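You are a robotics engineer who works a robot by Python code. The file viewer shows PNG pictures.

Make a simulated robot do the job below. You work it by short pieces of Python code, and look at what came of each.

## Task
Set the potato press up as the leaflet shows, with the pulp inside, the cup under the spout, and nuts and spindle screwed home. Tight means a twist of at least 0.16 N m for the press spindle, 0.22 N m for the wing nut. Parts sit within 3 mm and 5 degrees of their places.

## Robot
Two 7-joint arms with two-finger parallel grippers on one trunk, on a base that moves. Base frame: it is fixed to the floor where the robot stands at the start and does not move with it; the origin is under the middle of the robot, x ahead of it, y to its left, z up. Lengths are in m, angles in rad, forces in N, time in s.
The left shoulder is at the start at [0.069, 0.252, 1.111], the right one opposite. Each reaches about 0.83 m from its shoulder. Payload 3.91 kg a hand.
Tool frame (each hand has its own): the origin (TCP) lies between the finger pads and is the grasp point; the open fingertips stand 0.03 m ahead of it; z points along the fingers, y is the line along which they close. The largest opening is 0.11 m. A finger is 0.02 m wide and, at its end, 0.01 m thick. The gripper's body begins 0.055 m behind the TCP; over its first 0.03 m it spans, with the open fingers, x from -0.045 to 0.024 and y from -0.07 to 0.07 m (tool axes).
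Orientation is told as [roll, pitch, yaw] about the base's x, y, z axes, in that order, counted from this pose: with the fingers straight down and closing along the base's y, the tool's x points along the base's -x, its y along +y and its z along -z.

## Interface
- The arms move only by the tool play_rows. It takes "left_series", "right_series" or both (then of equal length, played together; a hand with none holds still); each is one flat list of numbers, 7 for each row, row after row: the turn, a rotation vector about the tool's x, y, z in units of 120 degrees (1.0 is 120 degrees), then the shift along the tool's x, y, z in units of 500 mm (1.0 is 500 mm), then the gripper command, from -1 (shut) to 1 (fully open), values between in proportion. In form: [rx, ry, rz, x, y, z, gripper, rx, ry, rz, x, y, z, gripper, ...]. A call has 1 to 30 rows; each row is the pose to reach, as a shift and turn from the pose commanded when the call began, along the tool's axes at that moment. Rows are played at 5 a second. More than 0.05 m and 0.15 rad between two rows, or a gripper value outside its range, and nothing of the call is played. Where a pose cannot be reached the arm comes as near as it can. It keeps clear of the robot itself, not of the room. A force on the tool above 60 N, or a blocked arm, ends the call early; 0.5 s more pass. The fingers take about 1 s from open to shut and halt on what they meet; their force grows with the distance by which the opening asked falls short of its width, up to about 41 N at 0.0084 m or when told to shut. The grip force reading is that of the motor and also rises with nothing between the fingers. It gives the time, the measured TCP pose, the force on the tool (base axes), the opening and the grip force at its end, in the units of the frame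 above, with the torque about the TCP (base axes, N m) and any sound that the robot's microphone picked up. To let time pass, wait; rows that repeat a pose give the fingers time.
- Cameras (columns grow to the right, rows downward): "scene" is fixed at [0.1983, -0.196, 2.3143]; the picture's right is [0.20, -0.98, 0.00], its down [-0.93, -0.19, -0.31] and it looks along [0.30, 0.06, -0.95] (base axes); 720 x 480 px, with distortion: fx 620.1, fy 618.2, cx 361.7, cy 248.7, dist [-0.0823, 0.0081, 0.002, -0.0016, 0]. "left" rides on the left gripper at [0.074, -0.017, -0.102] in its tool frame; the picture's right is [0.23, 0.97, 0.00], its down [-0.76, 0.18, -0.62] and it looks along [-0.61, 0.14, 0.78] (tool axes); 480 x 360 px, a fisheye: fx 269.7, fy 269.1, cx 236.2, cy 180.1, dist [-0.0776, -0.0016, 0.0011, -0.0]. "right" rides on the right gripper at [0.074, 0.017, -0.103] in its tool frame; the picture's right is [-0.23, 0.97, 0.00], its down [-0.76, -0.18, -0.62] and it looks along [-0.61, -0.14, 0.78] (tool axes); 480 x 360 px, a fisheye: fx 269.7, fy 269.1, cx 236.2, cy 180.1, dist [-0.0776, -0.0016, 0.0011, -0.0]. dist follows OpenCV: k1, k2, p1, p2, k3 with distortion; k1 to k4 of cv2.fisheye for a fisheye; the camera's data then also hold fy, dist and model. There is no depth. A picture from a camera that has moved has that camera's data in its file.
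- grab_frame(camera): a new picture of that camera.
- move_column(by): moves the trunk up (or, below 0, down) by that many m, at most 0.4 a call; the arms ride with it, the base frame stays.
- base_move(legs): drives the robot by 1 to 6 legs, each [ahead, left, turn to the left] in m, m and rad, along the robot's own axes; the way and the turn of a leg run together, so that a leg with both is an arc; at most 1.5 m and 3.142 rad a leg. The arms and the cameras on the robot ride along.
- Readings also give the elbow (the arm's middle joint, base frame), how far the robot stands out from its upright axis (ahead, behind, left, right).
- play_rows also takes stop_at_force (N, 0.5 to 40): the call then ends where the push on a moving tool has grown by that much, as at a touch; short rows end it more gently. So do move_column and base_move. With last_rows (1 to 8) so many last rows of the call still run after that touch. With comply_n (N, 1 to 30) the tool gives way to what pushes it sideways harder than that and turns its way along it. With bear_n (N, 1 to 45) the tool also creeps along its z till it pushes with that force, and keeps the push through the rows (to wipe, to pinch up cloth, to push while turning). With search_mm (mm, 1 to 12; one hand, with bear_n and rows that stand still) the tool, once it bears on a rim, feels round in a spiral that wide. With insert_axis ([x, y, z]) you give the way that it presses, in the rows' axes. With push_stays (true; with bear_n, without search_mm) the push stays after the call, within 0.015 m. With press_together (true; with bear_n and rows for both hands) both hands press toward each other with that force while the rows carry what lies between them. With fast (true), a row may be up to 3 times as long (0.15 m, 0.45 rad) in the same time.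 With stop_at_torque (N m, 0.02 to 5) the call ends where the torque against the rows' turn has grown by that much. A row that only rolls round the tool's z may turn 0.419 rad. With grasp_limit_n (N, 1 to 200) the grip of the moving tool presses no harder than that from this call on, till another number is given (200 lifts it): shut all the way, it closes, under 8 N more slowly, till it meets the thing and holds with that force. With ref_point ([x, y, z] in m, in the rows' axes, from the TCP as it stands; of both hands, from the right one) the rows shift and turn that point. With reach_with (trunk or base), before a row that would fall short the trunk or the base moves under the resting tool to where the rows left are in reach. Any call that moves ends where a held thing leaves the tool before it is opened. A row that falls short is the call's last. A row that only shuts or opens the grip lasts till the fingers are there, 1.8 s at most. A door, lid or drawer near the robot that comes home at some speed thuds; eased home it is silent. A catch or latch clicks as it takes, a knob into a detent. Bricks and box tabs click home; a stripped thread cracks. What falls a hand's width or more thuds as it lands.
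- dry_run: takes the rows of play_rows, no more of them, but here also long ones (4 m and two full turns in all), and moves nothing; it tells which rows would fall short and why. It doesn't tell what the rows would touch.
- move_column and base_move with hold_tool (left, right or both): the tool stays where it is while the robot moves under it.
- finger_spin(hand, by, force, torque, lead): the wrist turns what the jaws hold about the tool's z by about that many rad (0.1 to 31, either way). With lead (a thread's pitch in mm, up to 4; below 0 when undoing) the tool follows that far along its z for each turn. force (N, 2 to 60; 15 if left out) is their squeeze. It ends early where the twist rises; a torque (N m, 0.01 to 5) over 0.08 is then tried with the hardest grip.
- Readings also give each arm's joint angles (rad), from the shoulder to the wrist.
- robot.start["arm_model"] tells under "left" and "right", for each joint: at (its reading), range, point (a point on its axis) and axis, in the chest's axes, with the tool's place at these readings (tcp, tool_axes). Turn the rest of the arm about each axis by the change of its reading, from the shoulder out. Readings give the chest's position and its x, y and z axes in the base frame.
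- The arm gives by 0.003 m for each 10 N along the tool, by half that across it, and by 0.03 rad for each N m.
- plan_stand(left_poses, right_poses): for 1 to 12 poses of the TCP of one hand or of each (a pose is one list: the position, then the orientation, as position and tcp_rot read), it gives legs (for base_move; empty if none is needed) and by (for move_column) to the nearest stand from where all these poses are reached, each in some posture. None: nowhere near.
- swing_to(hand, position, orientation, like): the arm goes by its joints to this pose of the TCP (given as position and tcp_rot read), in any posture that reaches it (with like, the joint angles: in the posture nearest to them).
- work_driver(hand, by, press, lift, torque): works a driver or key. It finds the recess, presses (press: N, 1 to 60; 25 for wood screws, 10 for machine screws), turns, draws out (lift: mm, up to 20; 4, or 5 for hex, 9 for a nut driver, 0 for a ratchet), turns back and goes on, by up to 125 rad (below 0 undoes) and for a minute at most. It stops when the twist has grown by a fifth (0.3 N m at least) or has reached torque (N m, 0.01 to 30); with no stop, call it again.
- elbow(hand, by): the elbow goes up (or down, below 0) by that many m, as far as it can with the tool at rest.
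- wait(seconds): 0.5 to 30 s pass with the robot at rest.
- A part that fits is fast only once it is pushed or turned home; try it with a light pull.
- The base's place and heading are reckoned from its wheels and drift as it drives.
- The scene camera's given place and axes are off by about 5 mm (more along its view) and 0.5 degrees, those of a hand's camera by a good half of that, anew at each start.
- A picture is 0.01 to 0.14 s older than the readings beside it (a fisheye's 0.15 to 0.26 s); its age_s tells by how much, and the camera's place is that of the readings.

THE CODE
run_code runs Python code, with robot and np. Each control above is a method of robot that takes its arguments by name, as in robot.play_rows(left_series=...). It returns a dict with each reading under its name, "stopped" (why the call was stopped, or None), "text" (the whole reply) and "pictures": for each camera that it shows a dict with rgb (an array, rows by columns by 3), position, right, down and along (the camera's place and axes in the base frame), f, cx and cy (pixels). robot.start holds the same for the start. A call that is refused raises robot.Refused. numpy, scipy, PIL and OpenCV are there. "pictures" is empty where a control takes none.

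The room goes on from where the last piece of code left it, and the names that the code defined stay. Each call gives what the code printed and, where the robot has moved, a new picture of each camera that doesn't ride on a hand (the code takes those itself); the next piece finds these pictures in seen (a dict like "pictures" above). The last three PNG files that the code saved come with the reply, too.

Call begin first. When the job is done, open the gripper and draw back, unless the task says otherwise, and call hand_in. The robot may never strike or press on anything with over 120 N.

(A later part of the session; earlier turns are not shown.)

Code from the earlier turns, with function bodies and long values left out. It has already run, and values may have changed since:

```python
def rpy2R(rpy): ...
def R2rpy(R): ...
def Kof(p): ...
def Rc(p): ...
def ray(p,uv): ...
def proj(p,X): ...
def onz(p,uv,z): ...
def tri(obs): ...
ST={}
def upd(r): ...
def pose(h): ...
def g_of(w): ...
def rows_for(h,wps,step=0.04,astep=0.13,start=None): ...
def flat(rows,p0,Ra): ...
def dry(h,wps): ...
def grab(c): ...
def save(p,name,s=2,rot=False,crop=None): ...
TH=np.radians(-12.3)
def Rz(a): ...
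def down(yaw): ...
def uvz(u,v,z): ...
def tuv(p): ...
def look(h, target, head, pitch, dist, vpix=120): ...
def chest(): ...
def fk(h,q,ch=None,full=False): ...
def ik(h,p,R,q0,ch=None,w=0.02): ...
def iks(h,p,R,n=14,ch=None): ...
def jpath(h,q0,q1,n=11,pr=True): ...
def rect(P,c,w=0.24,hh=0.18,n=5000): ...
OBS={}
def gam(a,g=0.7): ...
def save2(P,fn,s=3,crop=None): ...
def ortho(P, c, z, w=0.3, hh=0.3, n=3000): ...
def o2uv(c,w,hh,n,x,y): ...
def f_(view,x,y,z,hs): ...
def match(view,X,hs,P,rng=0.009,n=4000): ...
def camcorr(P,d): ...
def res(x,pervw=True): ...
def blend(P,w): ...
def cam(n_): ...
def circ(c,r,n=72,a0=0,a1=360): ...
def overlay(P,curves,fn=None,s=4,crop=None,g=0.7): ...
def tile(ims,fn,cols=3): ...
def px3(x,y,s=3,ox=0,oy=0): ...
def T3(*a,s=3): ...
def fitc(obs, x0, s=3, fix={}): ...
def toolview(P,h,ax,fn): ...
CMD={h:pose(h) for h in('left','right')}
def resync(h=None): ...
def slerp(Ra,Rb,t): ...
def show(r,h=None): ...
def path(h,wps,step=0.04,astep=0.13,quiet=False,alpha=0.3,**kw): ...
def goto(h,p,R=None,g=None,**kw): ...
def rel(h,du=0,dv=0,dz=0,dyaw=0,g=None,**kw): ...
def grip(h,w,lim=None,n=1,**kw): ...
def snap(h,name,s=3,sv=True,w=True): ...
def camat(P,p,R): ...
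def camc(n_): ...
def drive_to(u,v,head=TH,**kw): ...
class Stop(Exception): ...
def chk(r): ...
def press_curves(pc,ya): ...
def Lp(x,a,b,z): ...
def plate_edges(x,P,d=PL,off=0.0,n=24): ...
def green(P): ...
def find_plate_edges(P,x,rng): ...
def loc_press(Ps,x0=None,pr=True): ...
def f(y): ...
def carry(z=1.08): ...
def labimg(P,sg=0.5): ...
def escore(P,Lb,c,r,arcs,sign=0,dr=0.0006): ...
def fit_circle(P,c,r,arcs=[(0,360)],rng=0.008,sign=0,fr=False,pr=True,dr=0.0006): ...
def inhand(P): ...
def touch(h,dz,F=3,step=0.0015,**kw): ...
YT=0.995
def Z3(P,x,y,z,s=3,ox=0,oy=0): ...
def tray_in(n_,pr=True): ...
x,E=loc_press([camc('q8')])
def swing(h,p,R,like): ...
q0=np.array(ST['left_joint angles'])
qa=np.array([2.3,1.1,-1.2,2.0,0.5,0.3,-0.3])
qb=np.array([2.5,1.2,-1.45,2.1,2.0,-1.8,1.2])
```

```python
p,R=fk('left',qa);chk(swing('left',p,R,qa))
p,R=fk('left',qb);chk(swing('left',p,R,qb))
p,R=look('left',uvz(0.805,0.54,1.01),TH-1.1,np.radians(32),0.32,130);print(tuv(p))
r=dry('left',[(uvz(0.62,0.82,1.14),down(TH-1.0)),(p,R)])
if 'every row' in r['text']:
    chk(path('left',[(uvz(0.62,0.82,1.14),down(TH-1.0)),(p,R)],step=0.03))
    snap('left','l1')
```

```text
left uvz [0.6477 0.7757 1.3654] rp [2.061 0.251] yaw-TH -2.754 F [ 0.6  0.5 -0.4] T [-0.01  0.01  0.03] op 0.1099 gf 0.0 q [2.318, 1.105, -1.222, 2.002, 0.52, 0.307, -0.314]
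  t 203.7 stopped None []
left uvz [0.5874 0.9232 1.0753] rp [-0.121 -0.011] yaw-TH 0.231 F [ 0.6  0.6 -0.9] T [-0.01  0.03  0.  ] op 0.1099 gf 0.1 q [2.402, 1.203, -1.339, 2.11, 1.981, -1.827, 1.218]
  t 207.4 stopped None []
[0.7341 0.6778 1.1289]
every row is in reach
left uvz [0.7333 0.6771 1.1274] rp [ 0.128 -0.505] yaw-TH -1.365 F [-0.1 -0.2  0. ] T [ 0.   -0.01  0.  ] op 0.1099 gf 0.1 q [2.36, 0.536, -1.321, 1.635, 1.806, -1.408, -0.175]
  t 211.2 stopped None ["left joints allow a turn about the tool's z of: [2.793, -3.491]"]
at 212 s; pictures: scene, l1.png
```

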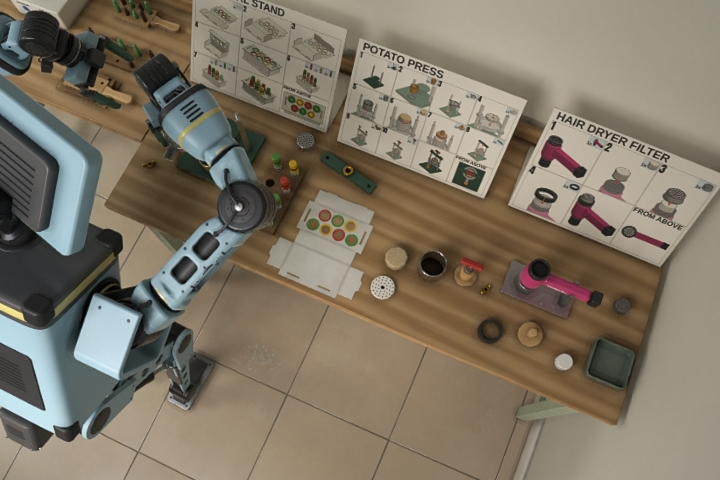

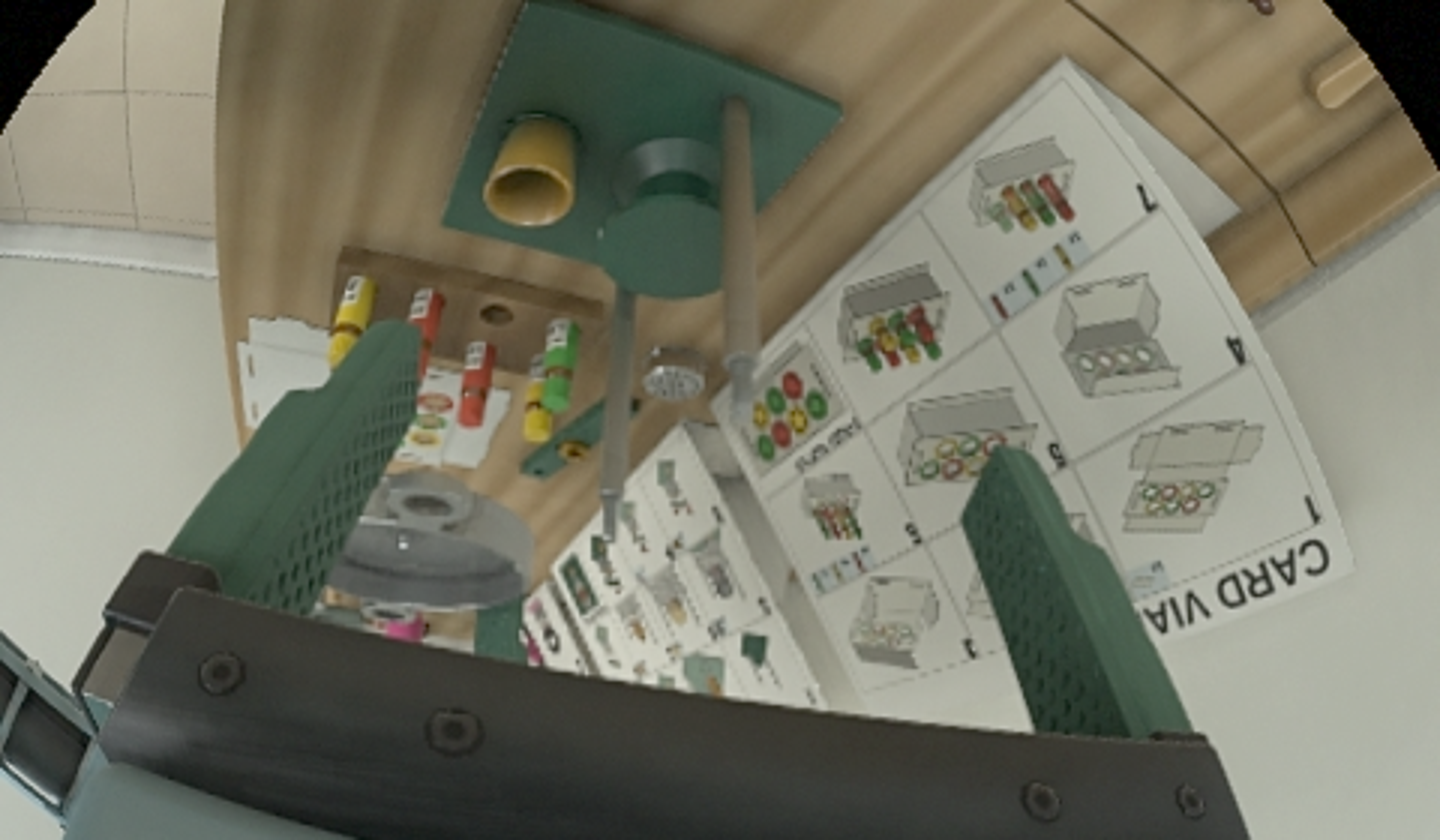

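```python
xl,E=loc_press([cam('l1')],x)
tg=np.array([0.8056,0.4915]);YA=TH-0.006+0.987
chk(goto('right',uvz(tg[0],tg[1],1.08),down(YA),step=0.02,quiet=True))
chk(goto('right',uvz(tg[0],tg[1],1.06),down(YA),step=0.005))
snap('right','q9',sv=False);snap('left','l2',sv=False)
def ears(n_):
    P=OBS['q9'] if False else None
def held(pt,h='right'):
    p,R=CMD[h];return tuv(p+R@down(TH).T@uvz(*pt))
eR_=held((-0.0572,-0.0368,-0.018));eL_=held((0.056,0.038,-0.018));print(eR_,eL_)
cv=press_curves(tg,-0.006)[3:]+[circ(eR_,0.0075,24),circ(eL_,0.008,24)]
overlay(camc('q9'),cv,'a.png',s=10,crop=(100,20,200,110));overlay(cam('l2'),cv,'b.png',s=10,crop=(170,100,290,210));
```

```text
press [ 0.8044  0.4909 -0.0101] n per side [[6, 7, 13, 12]] med res 0.33
right uvz [0.806  0.4898 1.0599] rp [0.001 0.003] yaw-TH 0.979 F [ 0.3 -0.  -3. ] T [ 0.02 -0.02  0.02] op 0.0994 gf 41.2 q [2.396, 0.319, -1.574, 1.126, 1.787, -1.772, -0.136]
  t 214.5 stopped None ["right joints allow a turn about the tool's z of: [3.142, -2.793]"]
[0.8044 0.423  1.042 ] [0.8053 0.5587 1.0419]
at 216 s; pictures: scene, a.png, b.png
```

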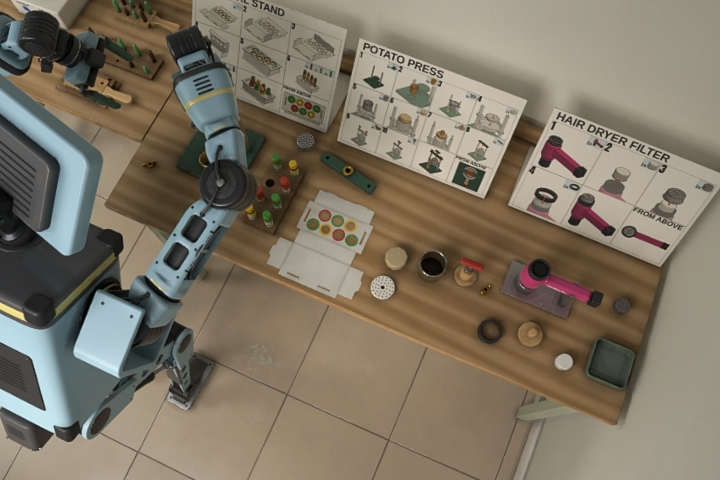

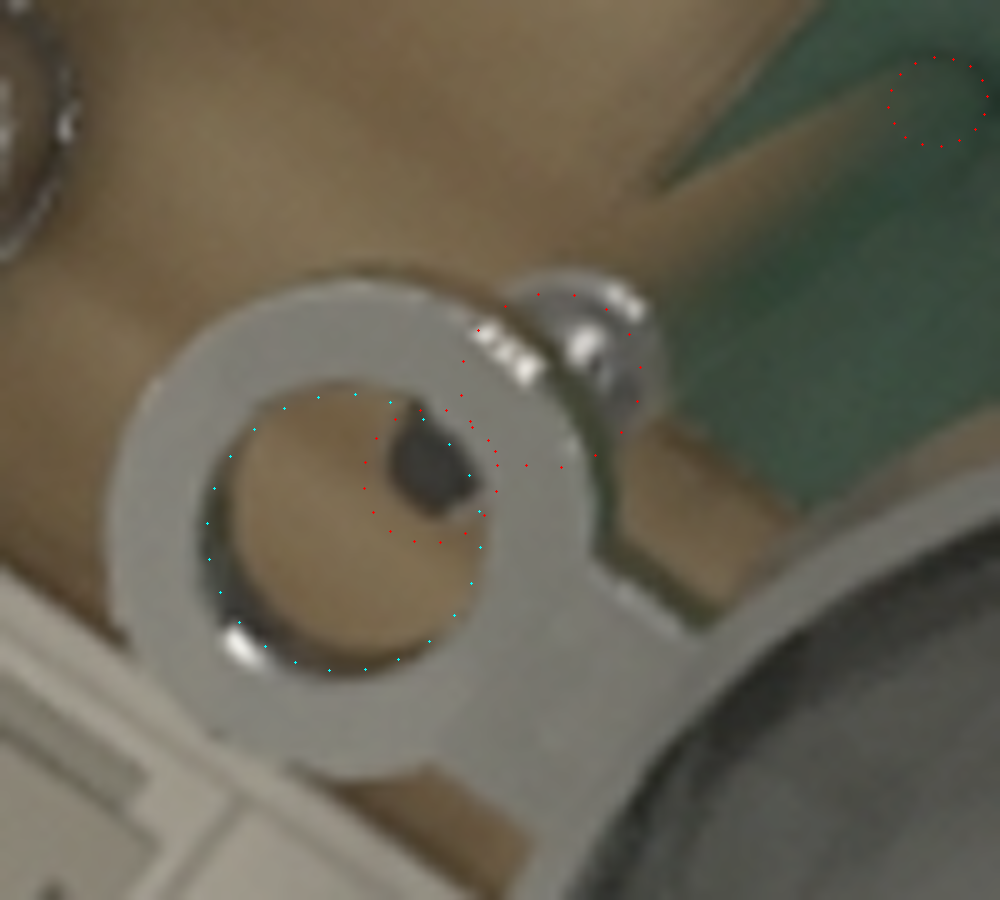

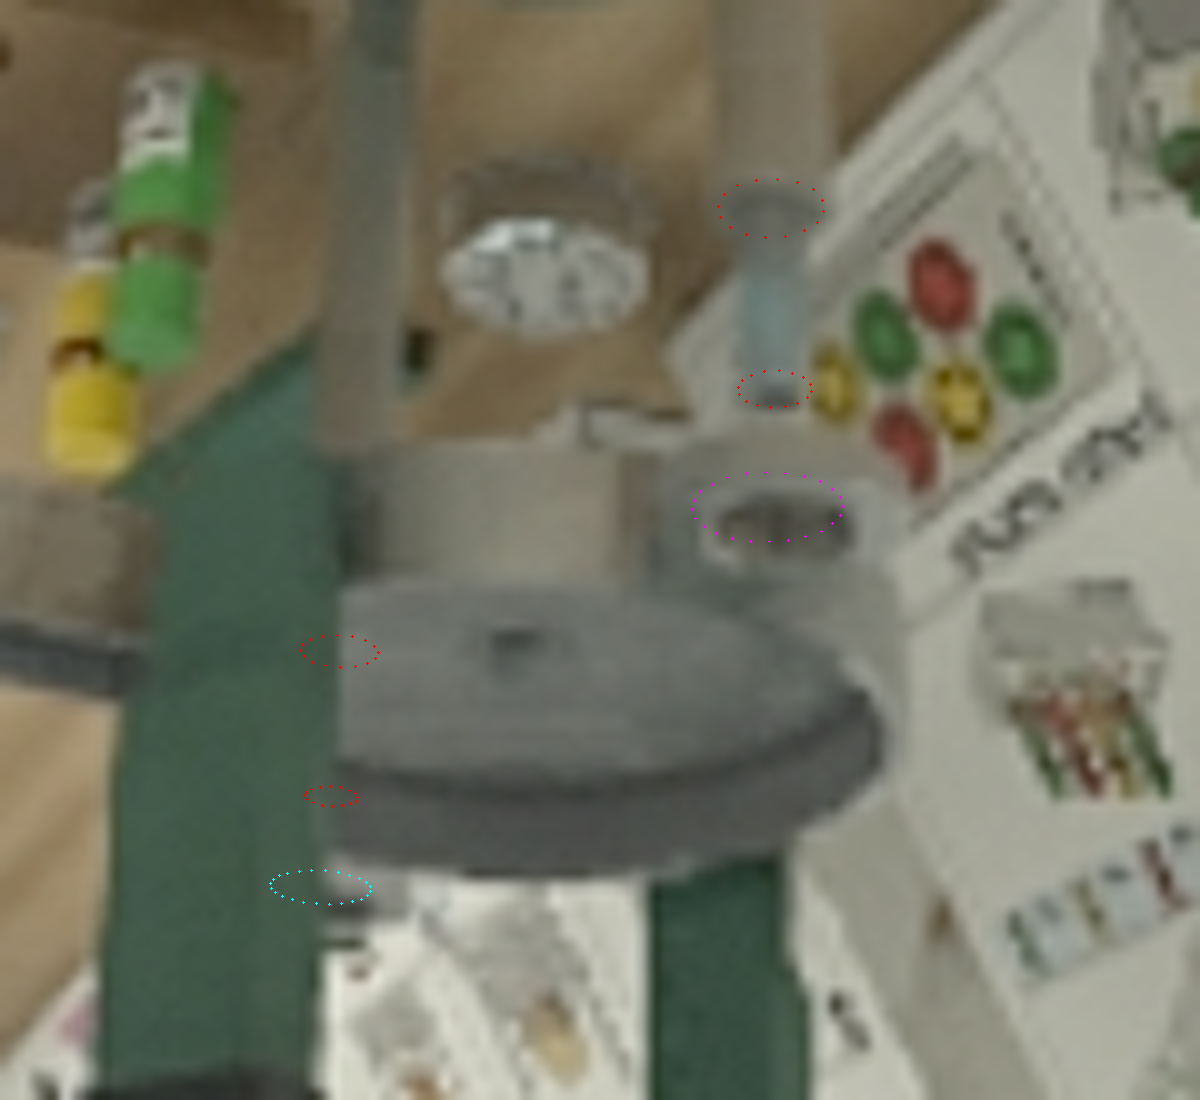

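```python
r=rel('right',du=-0.0003,dz=-0.027,step=0.003,stop_at_force=3)
snap('right','q10',sv=False);snap('left','l3',sv=False)
eR_=held((-0.0572,-0.0368,-0.018));eL_=held((0.056,0.038,-0.018));print(eR_,eL_)
cv=press_curves(tg,-0.006)[3:]+[circ(eR_,0.0075,24),circ(eL_,0.008,24)]
overlay(camc('q10'),cv,'a.png',s=10,crop=(100,20,200,110));overlay(cam('l3'),cv,'b.png',s=10,crop=(190,80,290,170));
```

```text
right uvz [0.8051 0.4908 1.0342] rp [0.001 0.002] yaw-TH 0.979 F [-0.2 -0.8 -3.9] T [ 0.03 -0.03  0.  ] op 0.0994 gf 40.9 q [2.335, 0.342, -1.585, 1.18, 1.756, -1.721, -0.113]
  t 217.8 stopped None ["right joints allow a turn about the tool's z of: [3.142, -2.793]"]
[0.8041 0.423  1.015 ] [0.805  0.5587 1.0149]
at 219 s; pictures: scene, a.png, b.png
```

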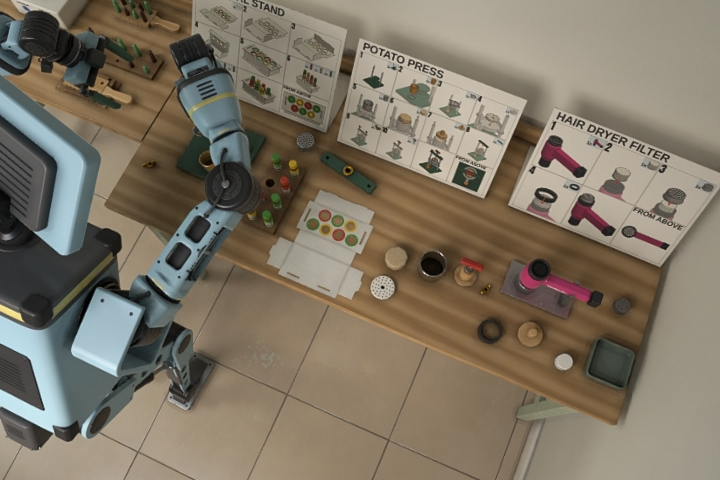

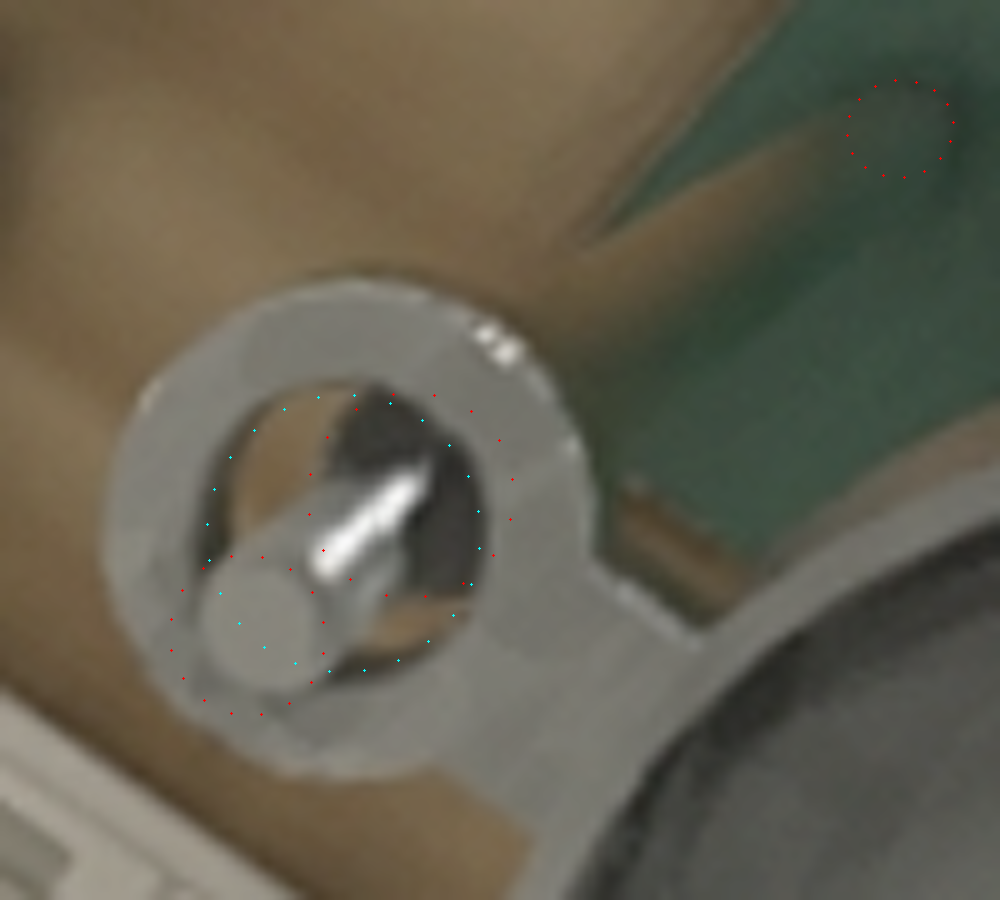

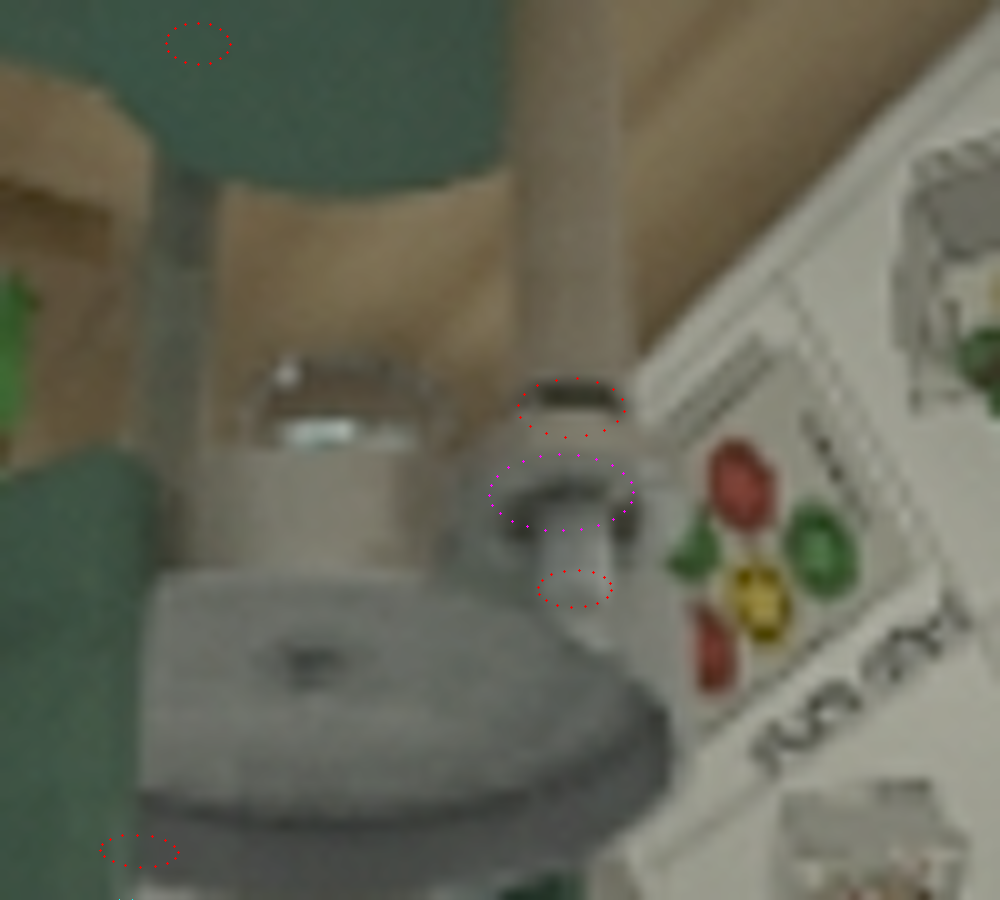

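```python
r=chk(rel('right',dz=-0.02,step=0.002,stop_at_force=4))
r=chk(rel('right',dz=-0.045,step=0.005,stop_at_force=4))
snap('right','q11',sv=False);snap('left','l4',sv=False);print(ST['right_elbow'])
save2(OBS['q11'],'a.png');save2(OBS['l4'],'b.png',4,(100,0,360,240))
```

```text
right uvz [0.8066 0.4907 1.014 ] rp [0.001 0.003] yaw-TH 0.977 F [-0.1  0.1 -3.4] T [0. 0. 0.] op 0.0994 gf 41.3 q [2.302, 0.351, -1.59, 1.206, 1.735, -1.691, -0.101]
  t 221.2 stopped None ["right joints allow a turn about the tool's z of: [3.142, -2.793]"]
right uvz [0.8054 0.4918 0.9679] rp [0.001 0.002] yaw-TH 0.983 F [ 1.7 -0.7 -3.2] T [ 0.03 -0.03  0.12] op 0.0994 gf 41.5 q [2.227, 0.372, -1.602, 1.255, 1.682, -1.627, -0.084]
  t 223.4 stopped None ["right joints allow a turn about the tool's z of: [3.142, -2.793]"]
[0.6355, 0.1398, 1.14]
at 224 s; pictures: scene, a.png, b.png
```

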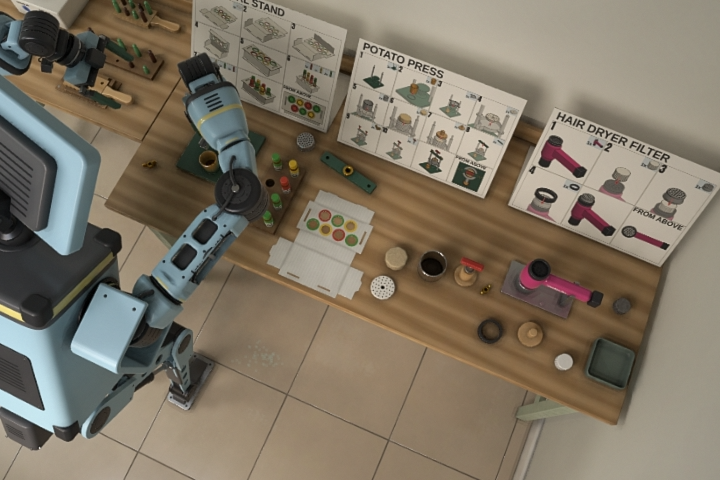

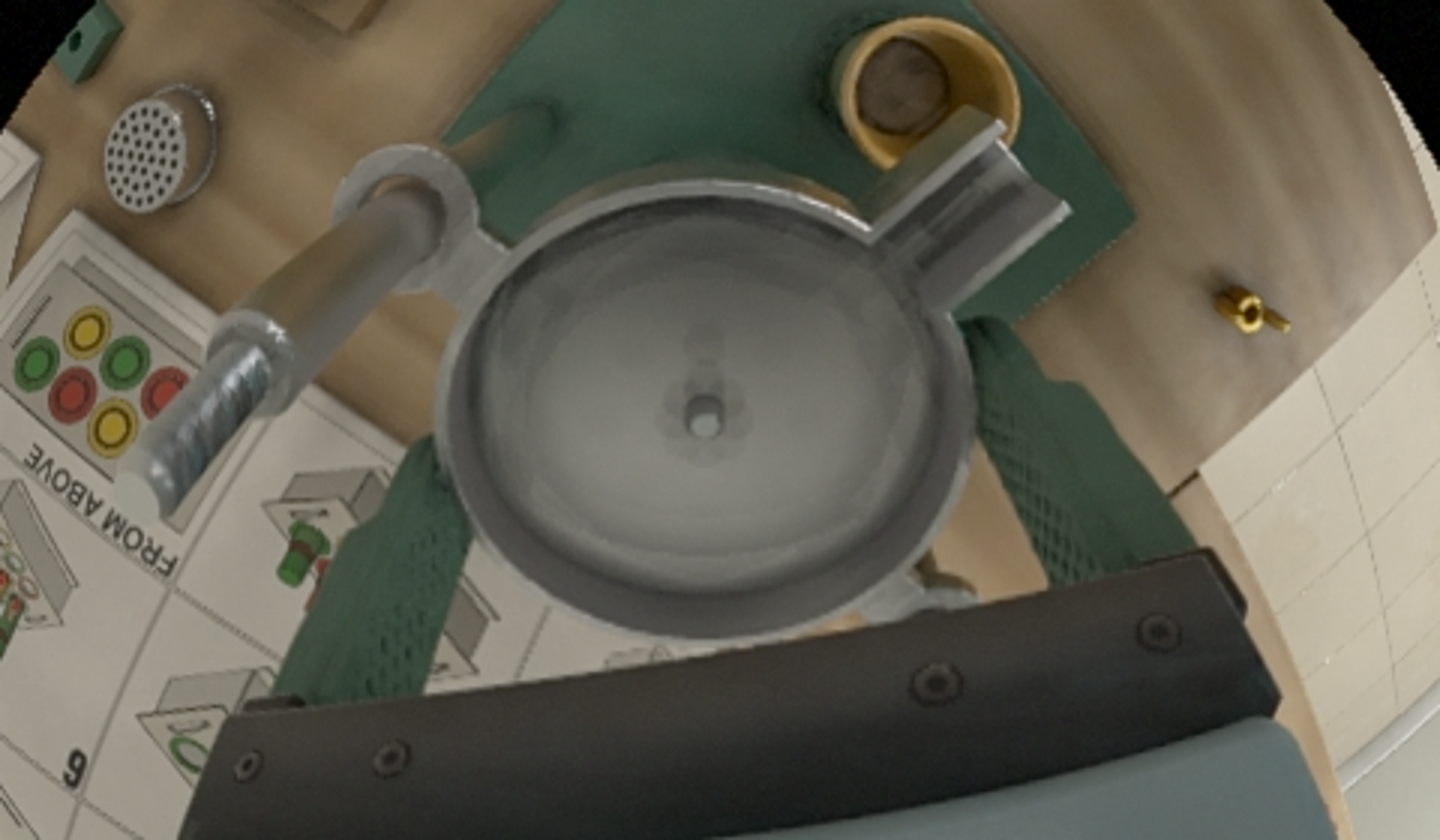

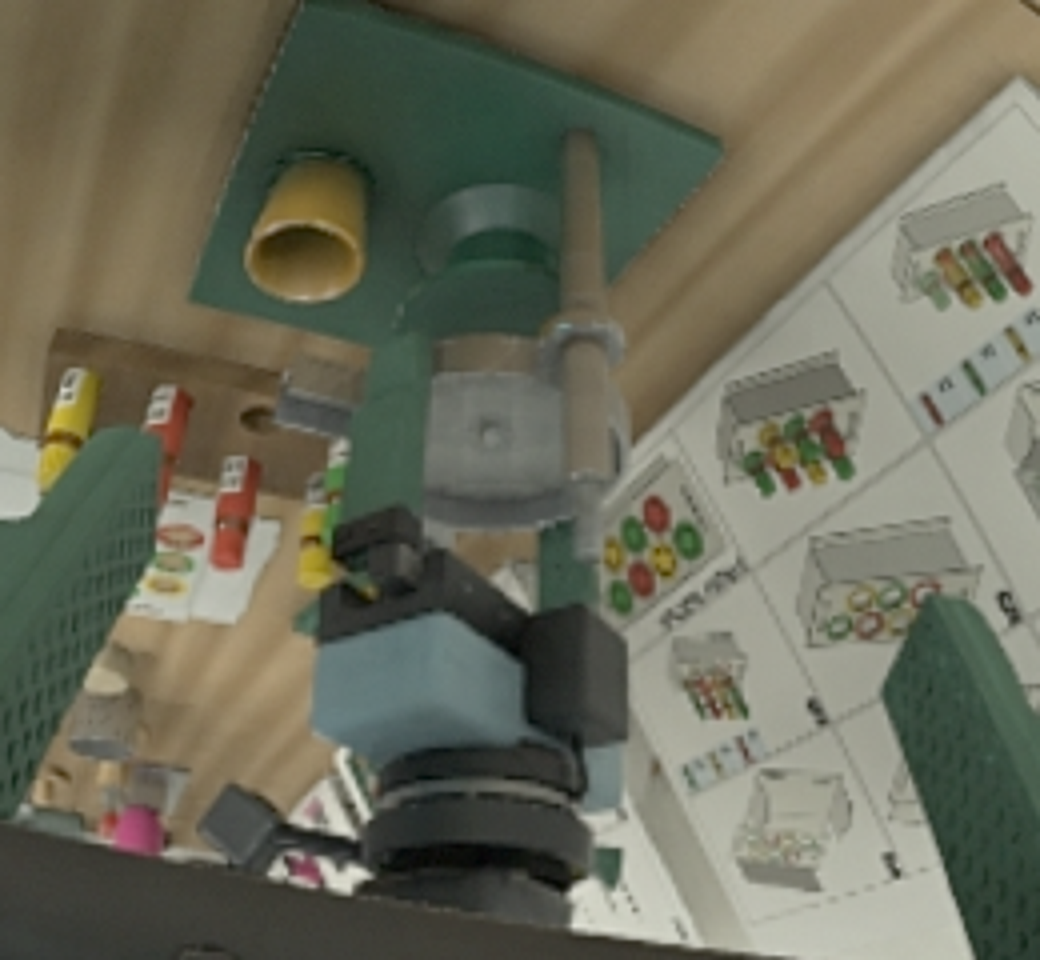

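```python
rel('right',du=0.0007,quiet=True)
r=chk(rel('right',dz=-0.035,step=0.005,stop_at_force=4))
r=touch('right',-0.014,F=5)
snap('right','q12',sv=False);snap('left','l5',sv=False);show(ST|{'text':''},'right')
save2(OBS['q12'],'a.png');save2(OBS['l5'],'b.png',5,(120,0,320,200))
```

```text
right uvz [0.8065 0.4911 0.933 ] rp [0.    0.002] yaw-TH 0.979 F [ 1.1  0.6 -3.5] T [-0.04 -0.05 -0.04] op 0.0994 gf 41.1 q [2.201, 0.374, -1.663, 1.265, 1.681, -1.552, -0.077]
  t 227.0 stopped None ["right joints allow a turn about the tool's z of: [3.142, -2.793]"]
right uvz [0.8049 0.4922 0.9262] rp [0.    0.001] yaw-TH 0.978 F [-0.  -1.3 -1.8] T [ 0.01 -0.03  0.02] op 0.0994 gf 41.4 q [2.187, 0.374, -1.663, 1.267, 1.67, -1.541, -0.077]
  t 229.3 stopped stopped in row 9 (right hand): the force on the tool changed by as much as was asked; the commanded pose now lies on the row's line, as far along as the tool got ["right joints allow a turn about the tool's z of: [3.142, -2.793]", "stopped in row 9 (right hand): the force on the tool changed by as much as was asked; the commanded pose now lies on the row's line, as far along as the tool got"]
right uvz [0.805  0.4923 0.9262] rp [0.    0.002] yaw-TH 0.978 F [-0.7  1.  -3.2] T [ 0.01 -0.01 -0.01] op 0.0994 gf 41.1 q [2.187, 0.374, -1.663, 1.267, 1.67, -1.541, -0.077]
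  t 230.3 stopped None ['']
at 230 s; pictures: scene, a.png, b.png
```

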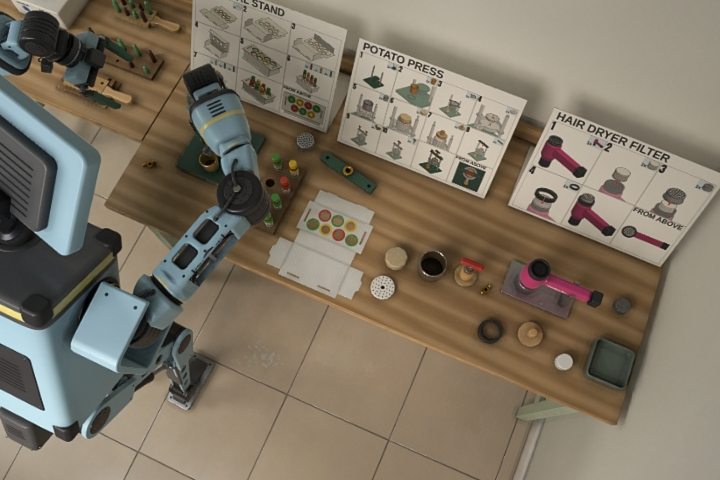

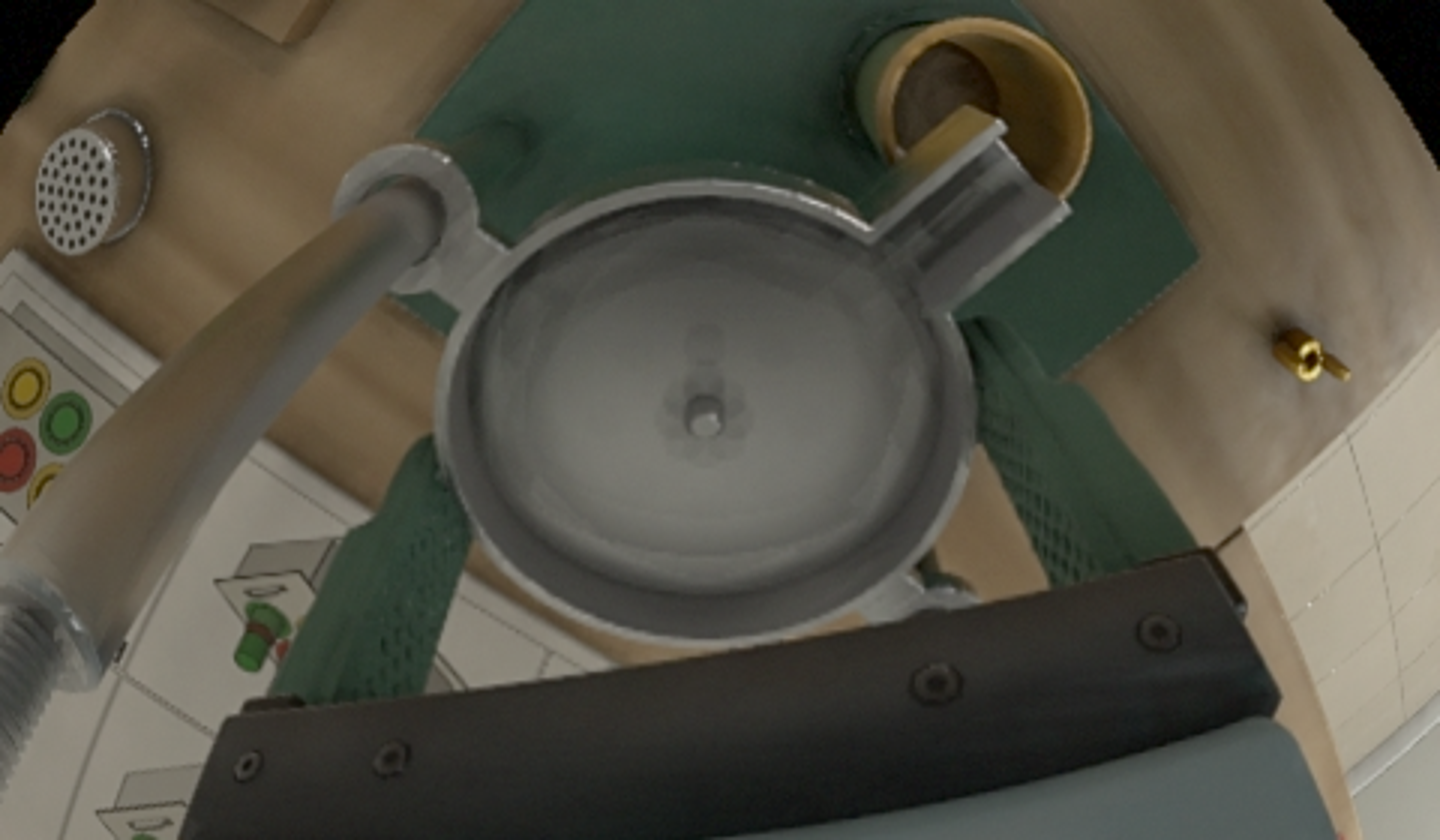

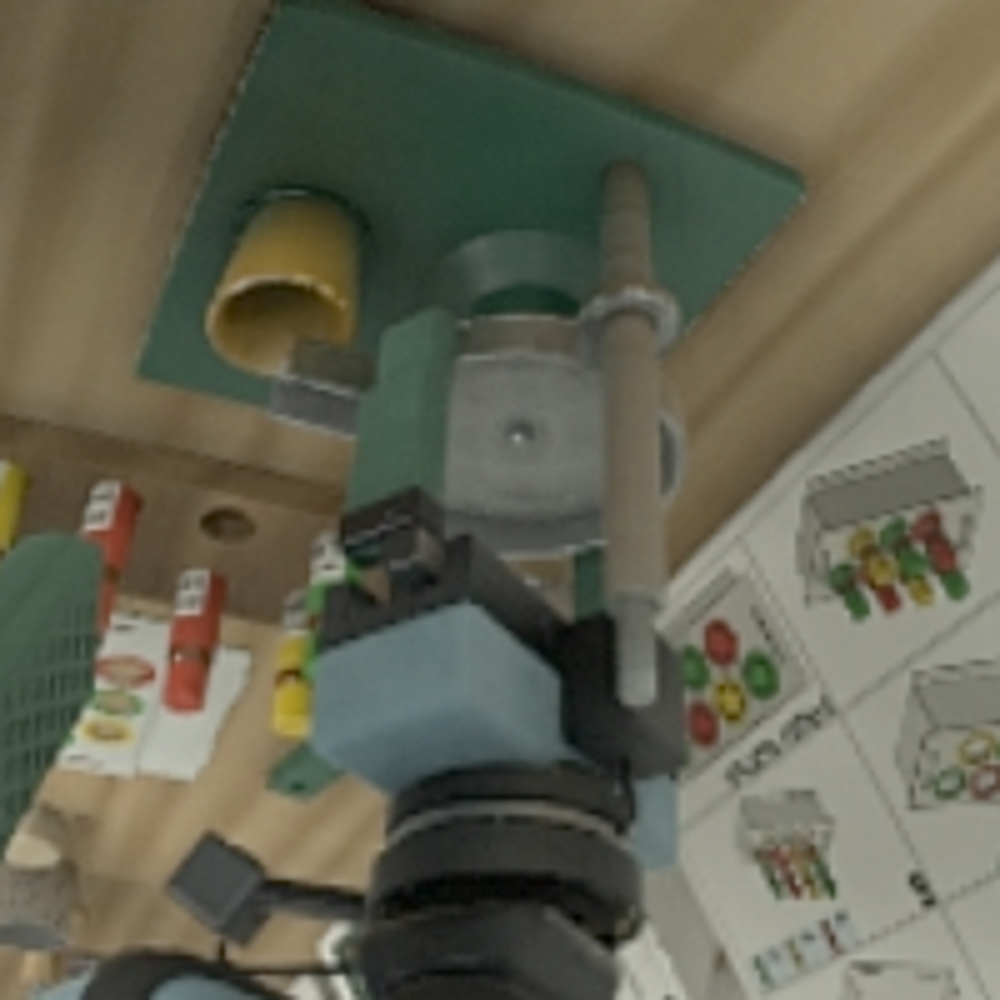

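```python
rel('right',dz=-0.0009)
grip('right',0.11)
chk(rel('right',dz=0.025,step=0.005,stop_at_force=5,quiet=True))
snap('right','q13',sv=False)
chk(rel('right',dz=0.13,step=0.02))
snap('right','q14');snap('left','l6',sv=False);save2(OBS['l6'],'b.png',5,(120,0,320,200))
```

```text
right uvz [0.805  0.4923 0.9262] rp [0.    0.001] yaw-TH 0.979 F [-1.6  0.7 -0.2] T [ 0.   -0.06  0.04] op 0.0994 gf 41.0 q [2.187, 0.374, -1.663, 1.265, 1.669, -1.541, -0.077]
  t 230.6 stopped None ["right joints allow a turn about the tool's z of: [3.142, -2.793]"]
right uvz [0.8051 0.4918 0.9247] rp [0.    0.001] yaw-TH 0.979 F [0.2 0.6 0.4] T [0.   0.   0.02] op 0.1098 gf 0.1 q [2.185, 0.374, -1.663, 1.265, 1.669, -1.541, -0.077]
  t 231.2 stopped None ["right joints allow a turn about the tool's z of: [3.142, -2.793]"]
right uvz [0.8056 0.4913 1.0796] rp [0.    0.002] yaw-TH 0.979 F [ 0.4 -0.   0. ] T [ 0.   -0.02  0.  ] op 0.1098 gf 0.1 q [2.41, 0.305, -1.571, 1.093, 1.798, -1.794, -0.152]
  t 235.0 stopped None ["right joints allow a turn about the tool's z of: [3.142, -2.793]"]
at 236 s; pictures: scene, q14.png, b.png
```

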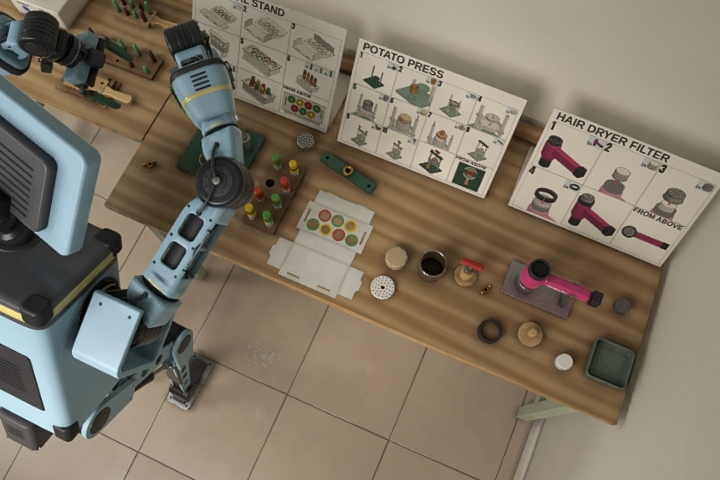

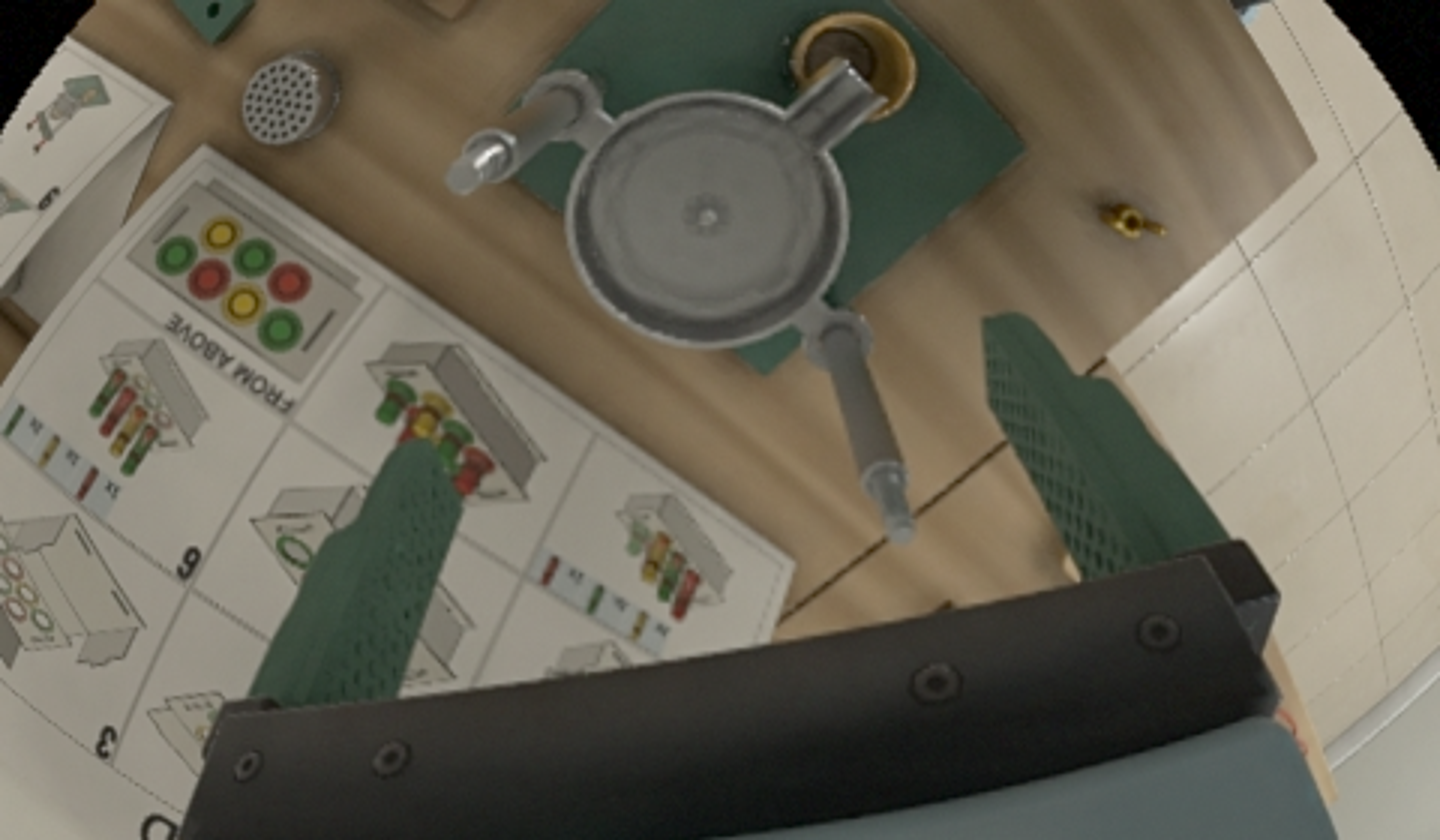

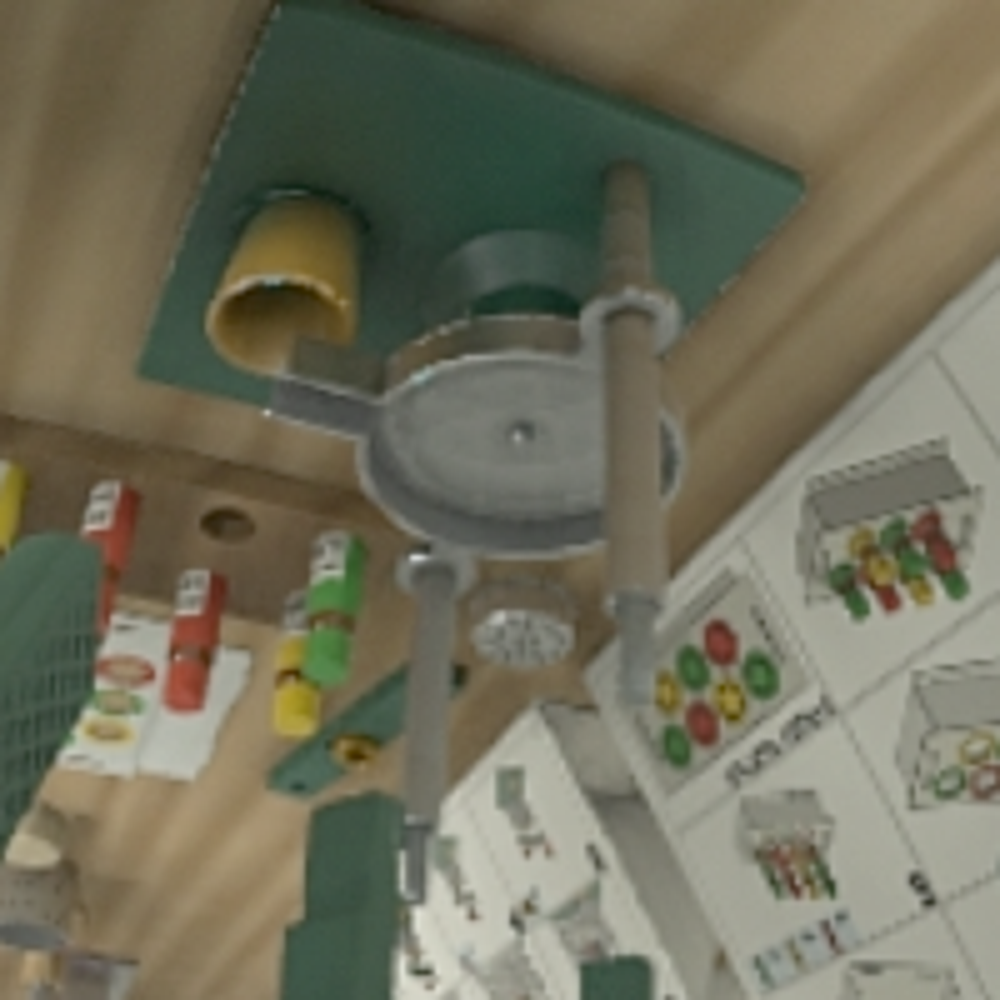

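```python
trim=fit_circle(camc('q13'),(0.805,0.492,0.9085),0.05,[(-20,20),(30,70),(110,160),(200,250)],rng=0.002,fr=True)
trim2=fit_circle(camc('q14'),(0.805,0.492,0.9085),0.05,[(-70,70),(110,160),(200,250)],rng=0.002,fr=True)
LREL=None
chk(goto('right',carry(1.08),down(TH+0.5),quiet=True))
chk(drive_to(0.19,0.17))
chk(goto('right',uvz(0.605,-0.056,0.91),down(TH+0.0),step=0.03))
snap('right','d1')
dc=fit_circle(camc('d1'),(0.607,-0.057,0.8282),0.0298,sign=1,fr=True)
overlay(camc('d1'),[circ(dc,0.0298),circ(dc,0.004,16)],'a.png',s=7);
```

```text
circle [0.8056 0.4929 0.9085] r 0.0505 score 3.59
circle [0.8051 0.4935 0.9085] r 0.0503 score 3.26
left uvz [0.729  0.2231 1.126 ] rp [ 0.129 -0.507] yaw-TH -1.374 F [ 0.9  0.7 -0.1] T [-0.02 -0.05  0.03] op 0.1099 gf 0.2 q [2.349, 0.539, -1.328, 1.642, 1.803, -1.4, -0.173]
right uvz [ 0.5891 -0.0354  1.0796] rp [-0.002  0.   ] yaw-TH 0.497 F [0.3 0.8 0. ] T [ 0.04  0.05 -0.02] op 0.1098 gf 0.1 q [2.536, 0.84, -1.513, 2.098, 2.025, -1.749, 0.813]
  t 242.1 stopped None []
base [0.1922 0.1638 0.    ] 0.010675497995302569 [0.61, 0.304, 0.471, 0.545] [0.2736, 0.1041, 1.1064]
right uvz [ 0.604  -0.0568  0.91  ] rp [-0.003  0.002] yaw-TH 0.005 F [ 0.  -0.6 -0.6] T [-0.01  0.02 -0.02] op 0.1098 gf 0.1 q [2.306, 0.927, -1.772, 2.211, 1.648, -1.473, 1.269]
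  t 243.7 stopped None ["right joints allow a turn about the tool's z of: [1.745, -4.189]"]
circle [ 0.6122 -0.0567  0.8282] r 0.0297 score 3.94
at 244 s; pictures: scene, d1.png, a.png
```

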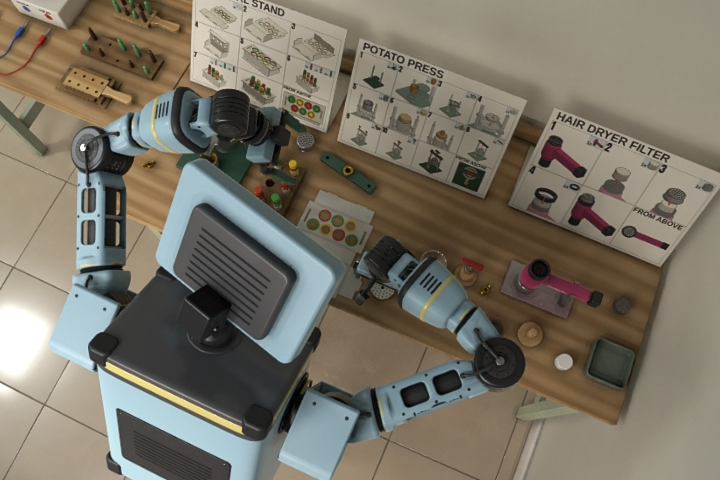

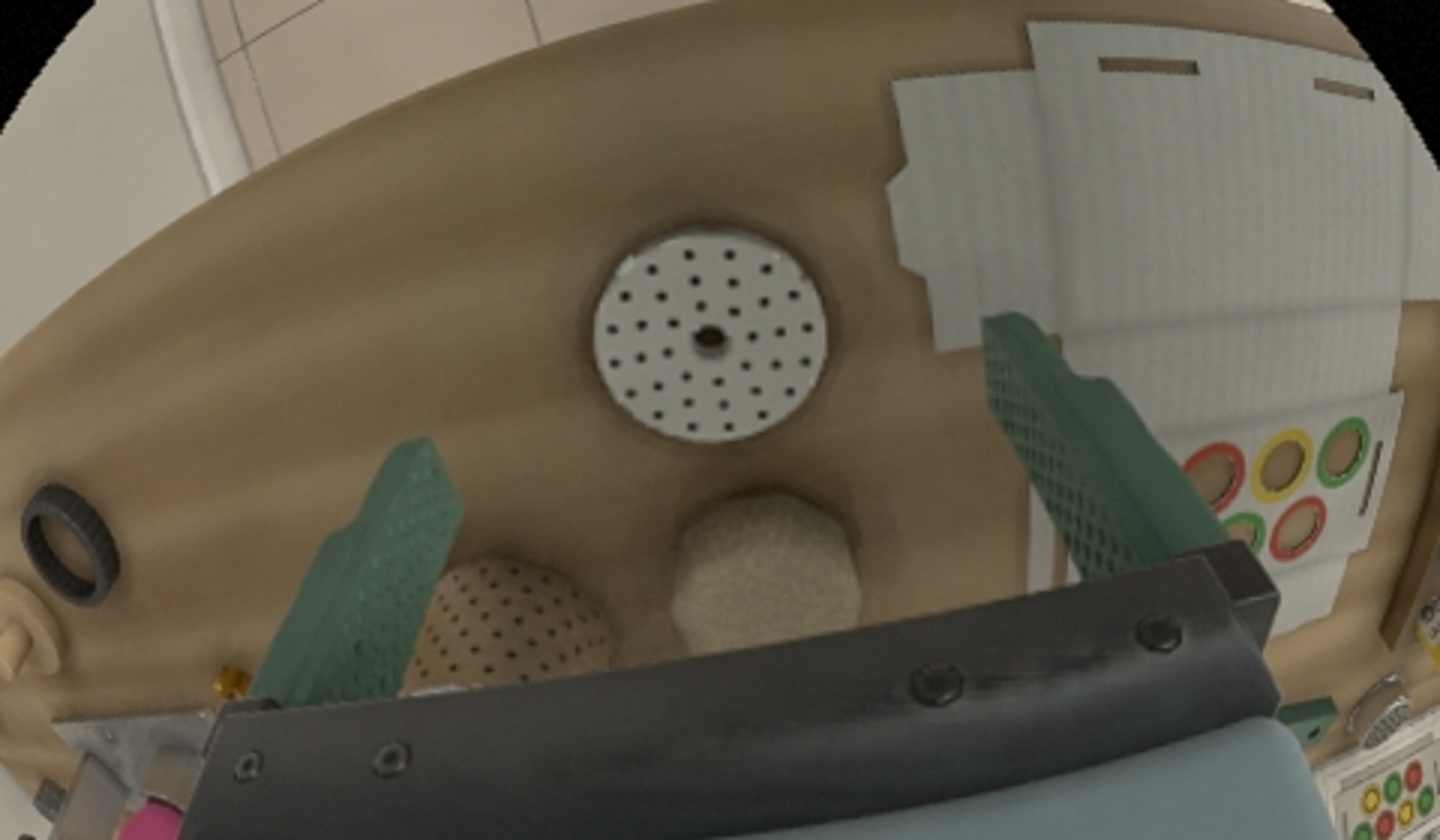

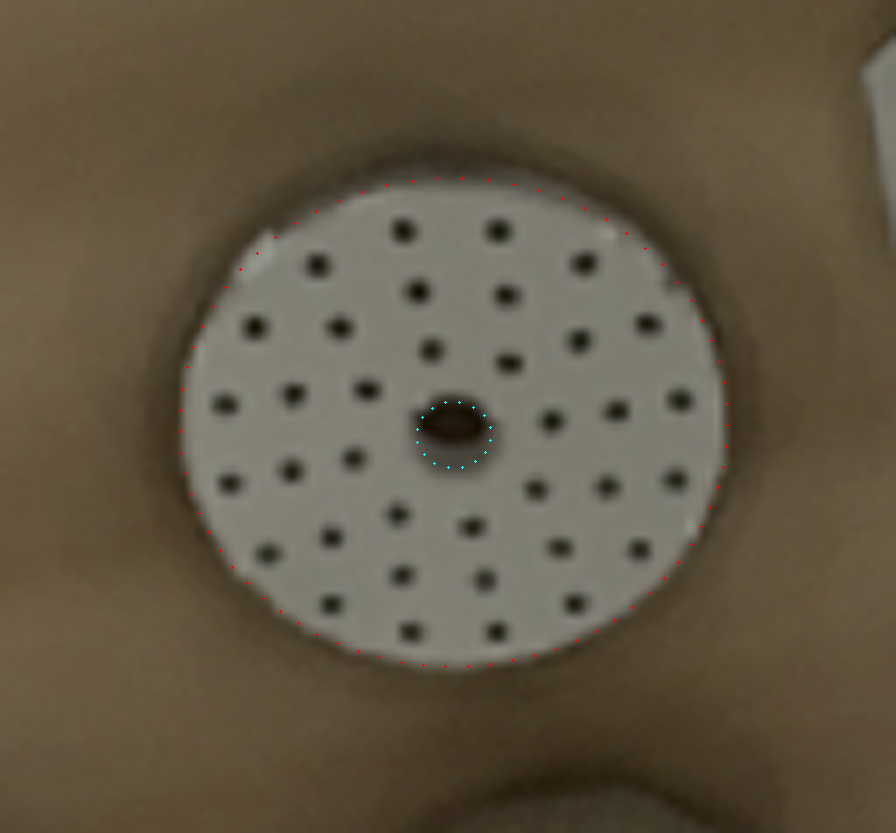

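```python
chk(goto('right',uvz(dc[0],dc[1],0.875),down(TH),g=g_of(0.074),step=0.012,alpha=0,quiet=True))
chk(rel('right',dz=-0.018,step=0.006,quiet=True))
c_=CMD['right']
r=touch('right',-0.010,F=3,step=0.001)
```

```text
right uvz [ 0.6124 -0.0564  0.8494] rp [0.    0.001] yaw-TH -0.002 F [-0.  -0.9  0.4] T [0.01 0.01 0.  ] op 0.074 gf 0.0 q [2.175, 0.909, -1.824, 2.173, 1.497, -1.384, 1.272]
  t 248.5 stopped stopped in row 9 (right hand): the force on the tool changed by as much as was asked; the commanded pose now lies on the row's line, as far along as the tool got ["right joints allow a turn about the tool's z of: [1.745, -4.189]", "stopped in row 9 (right hand): the force on the tool changed by as much as was asked; the commanded pose now lies on the row's line, as far along as the tool got"]
at 249 s; pictures: scene
```

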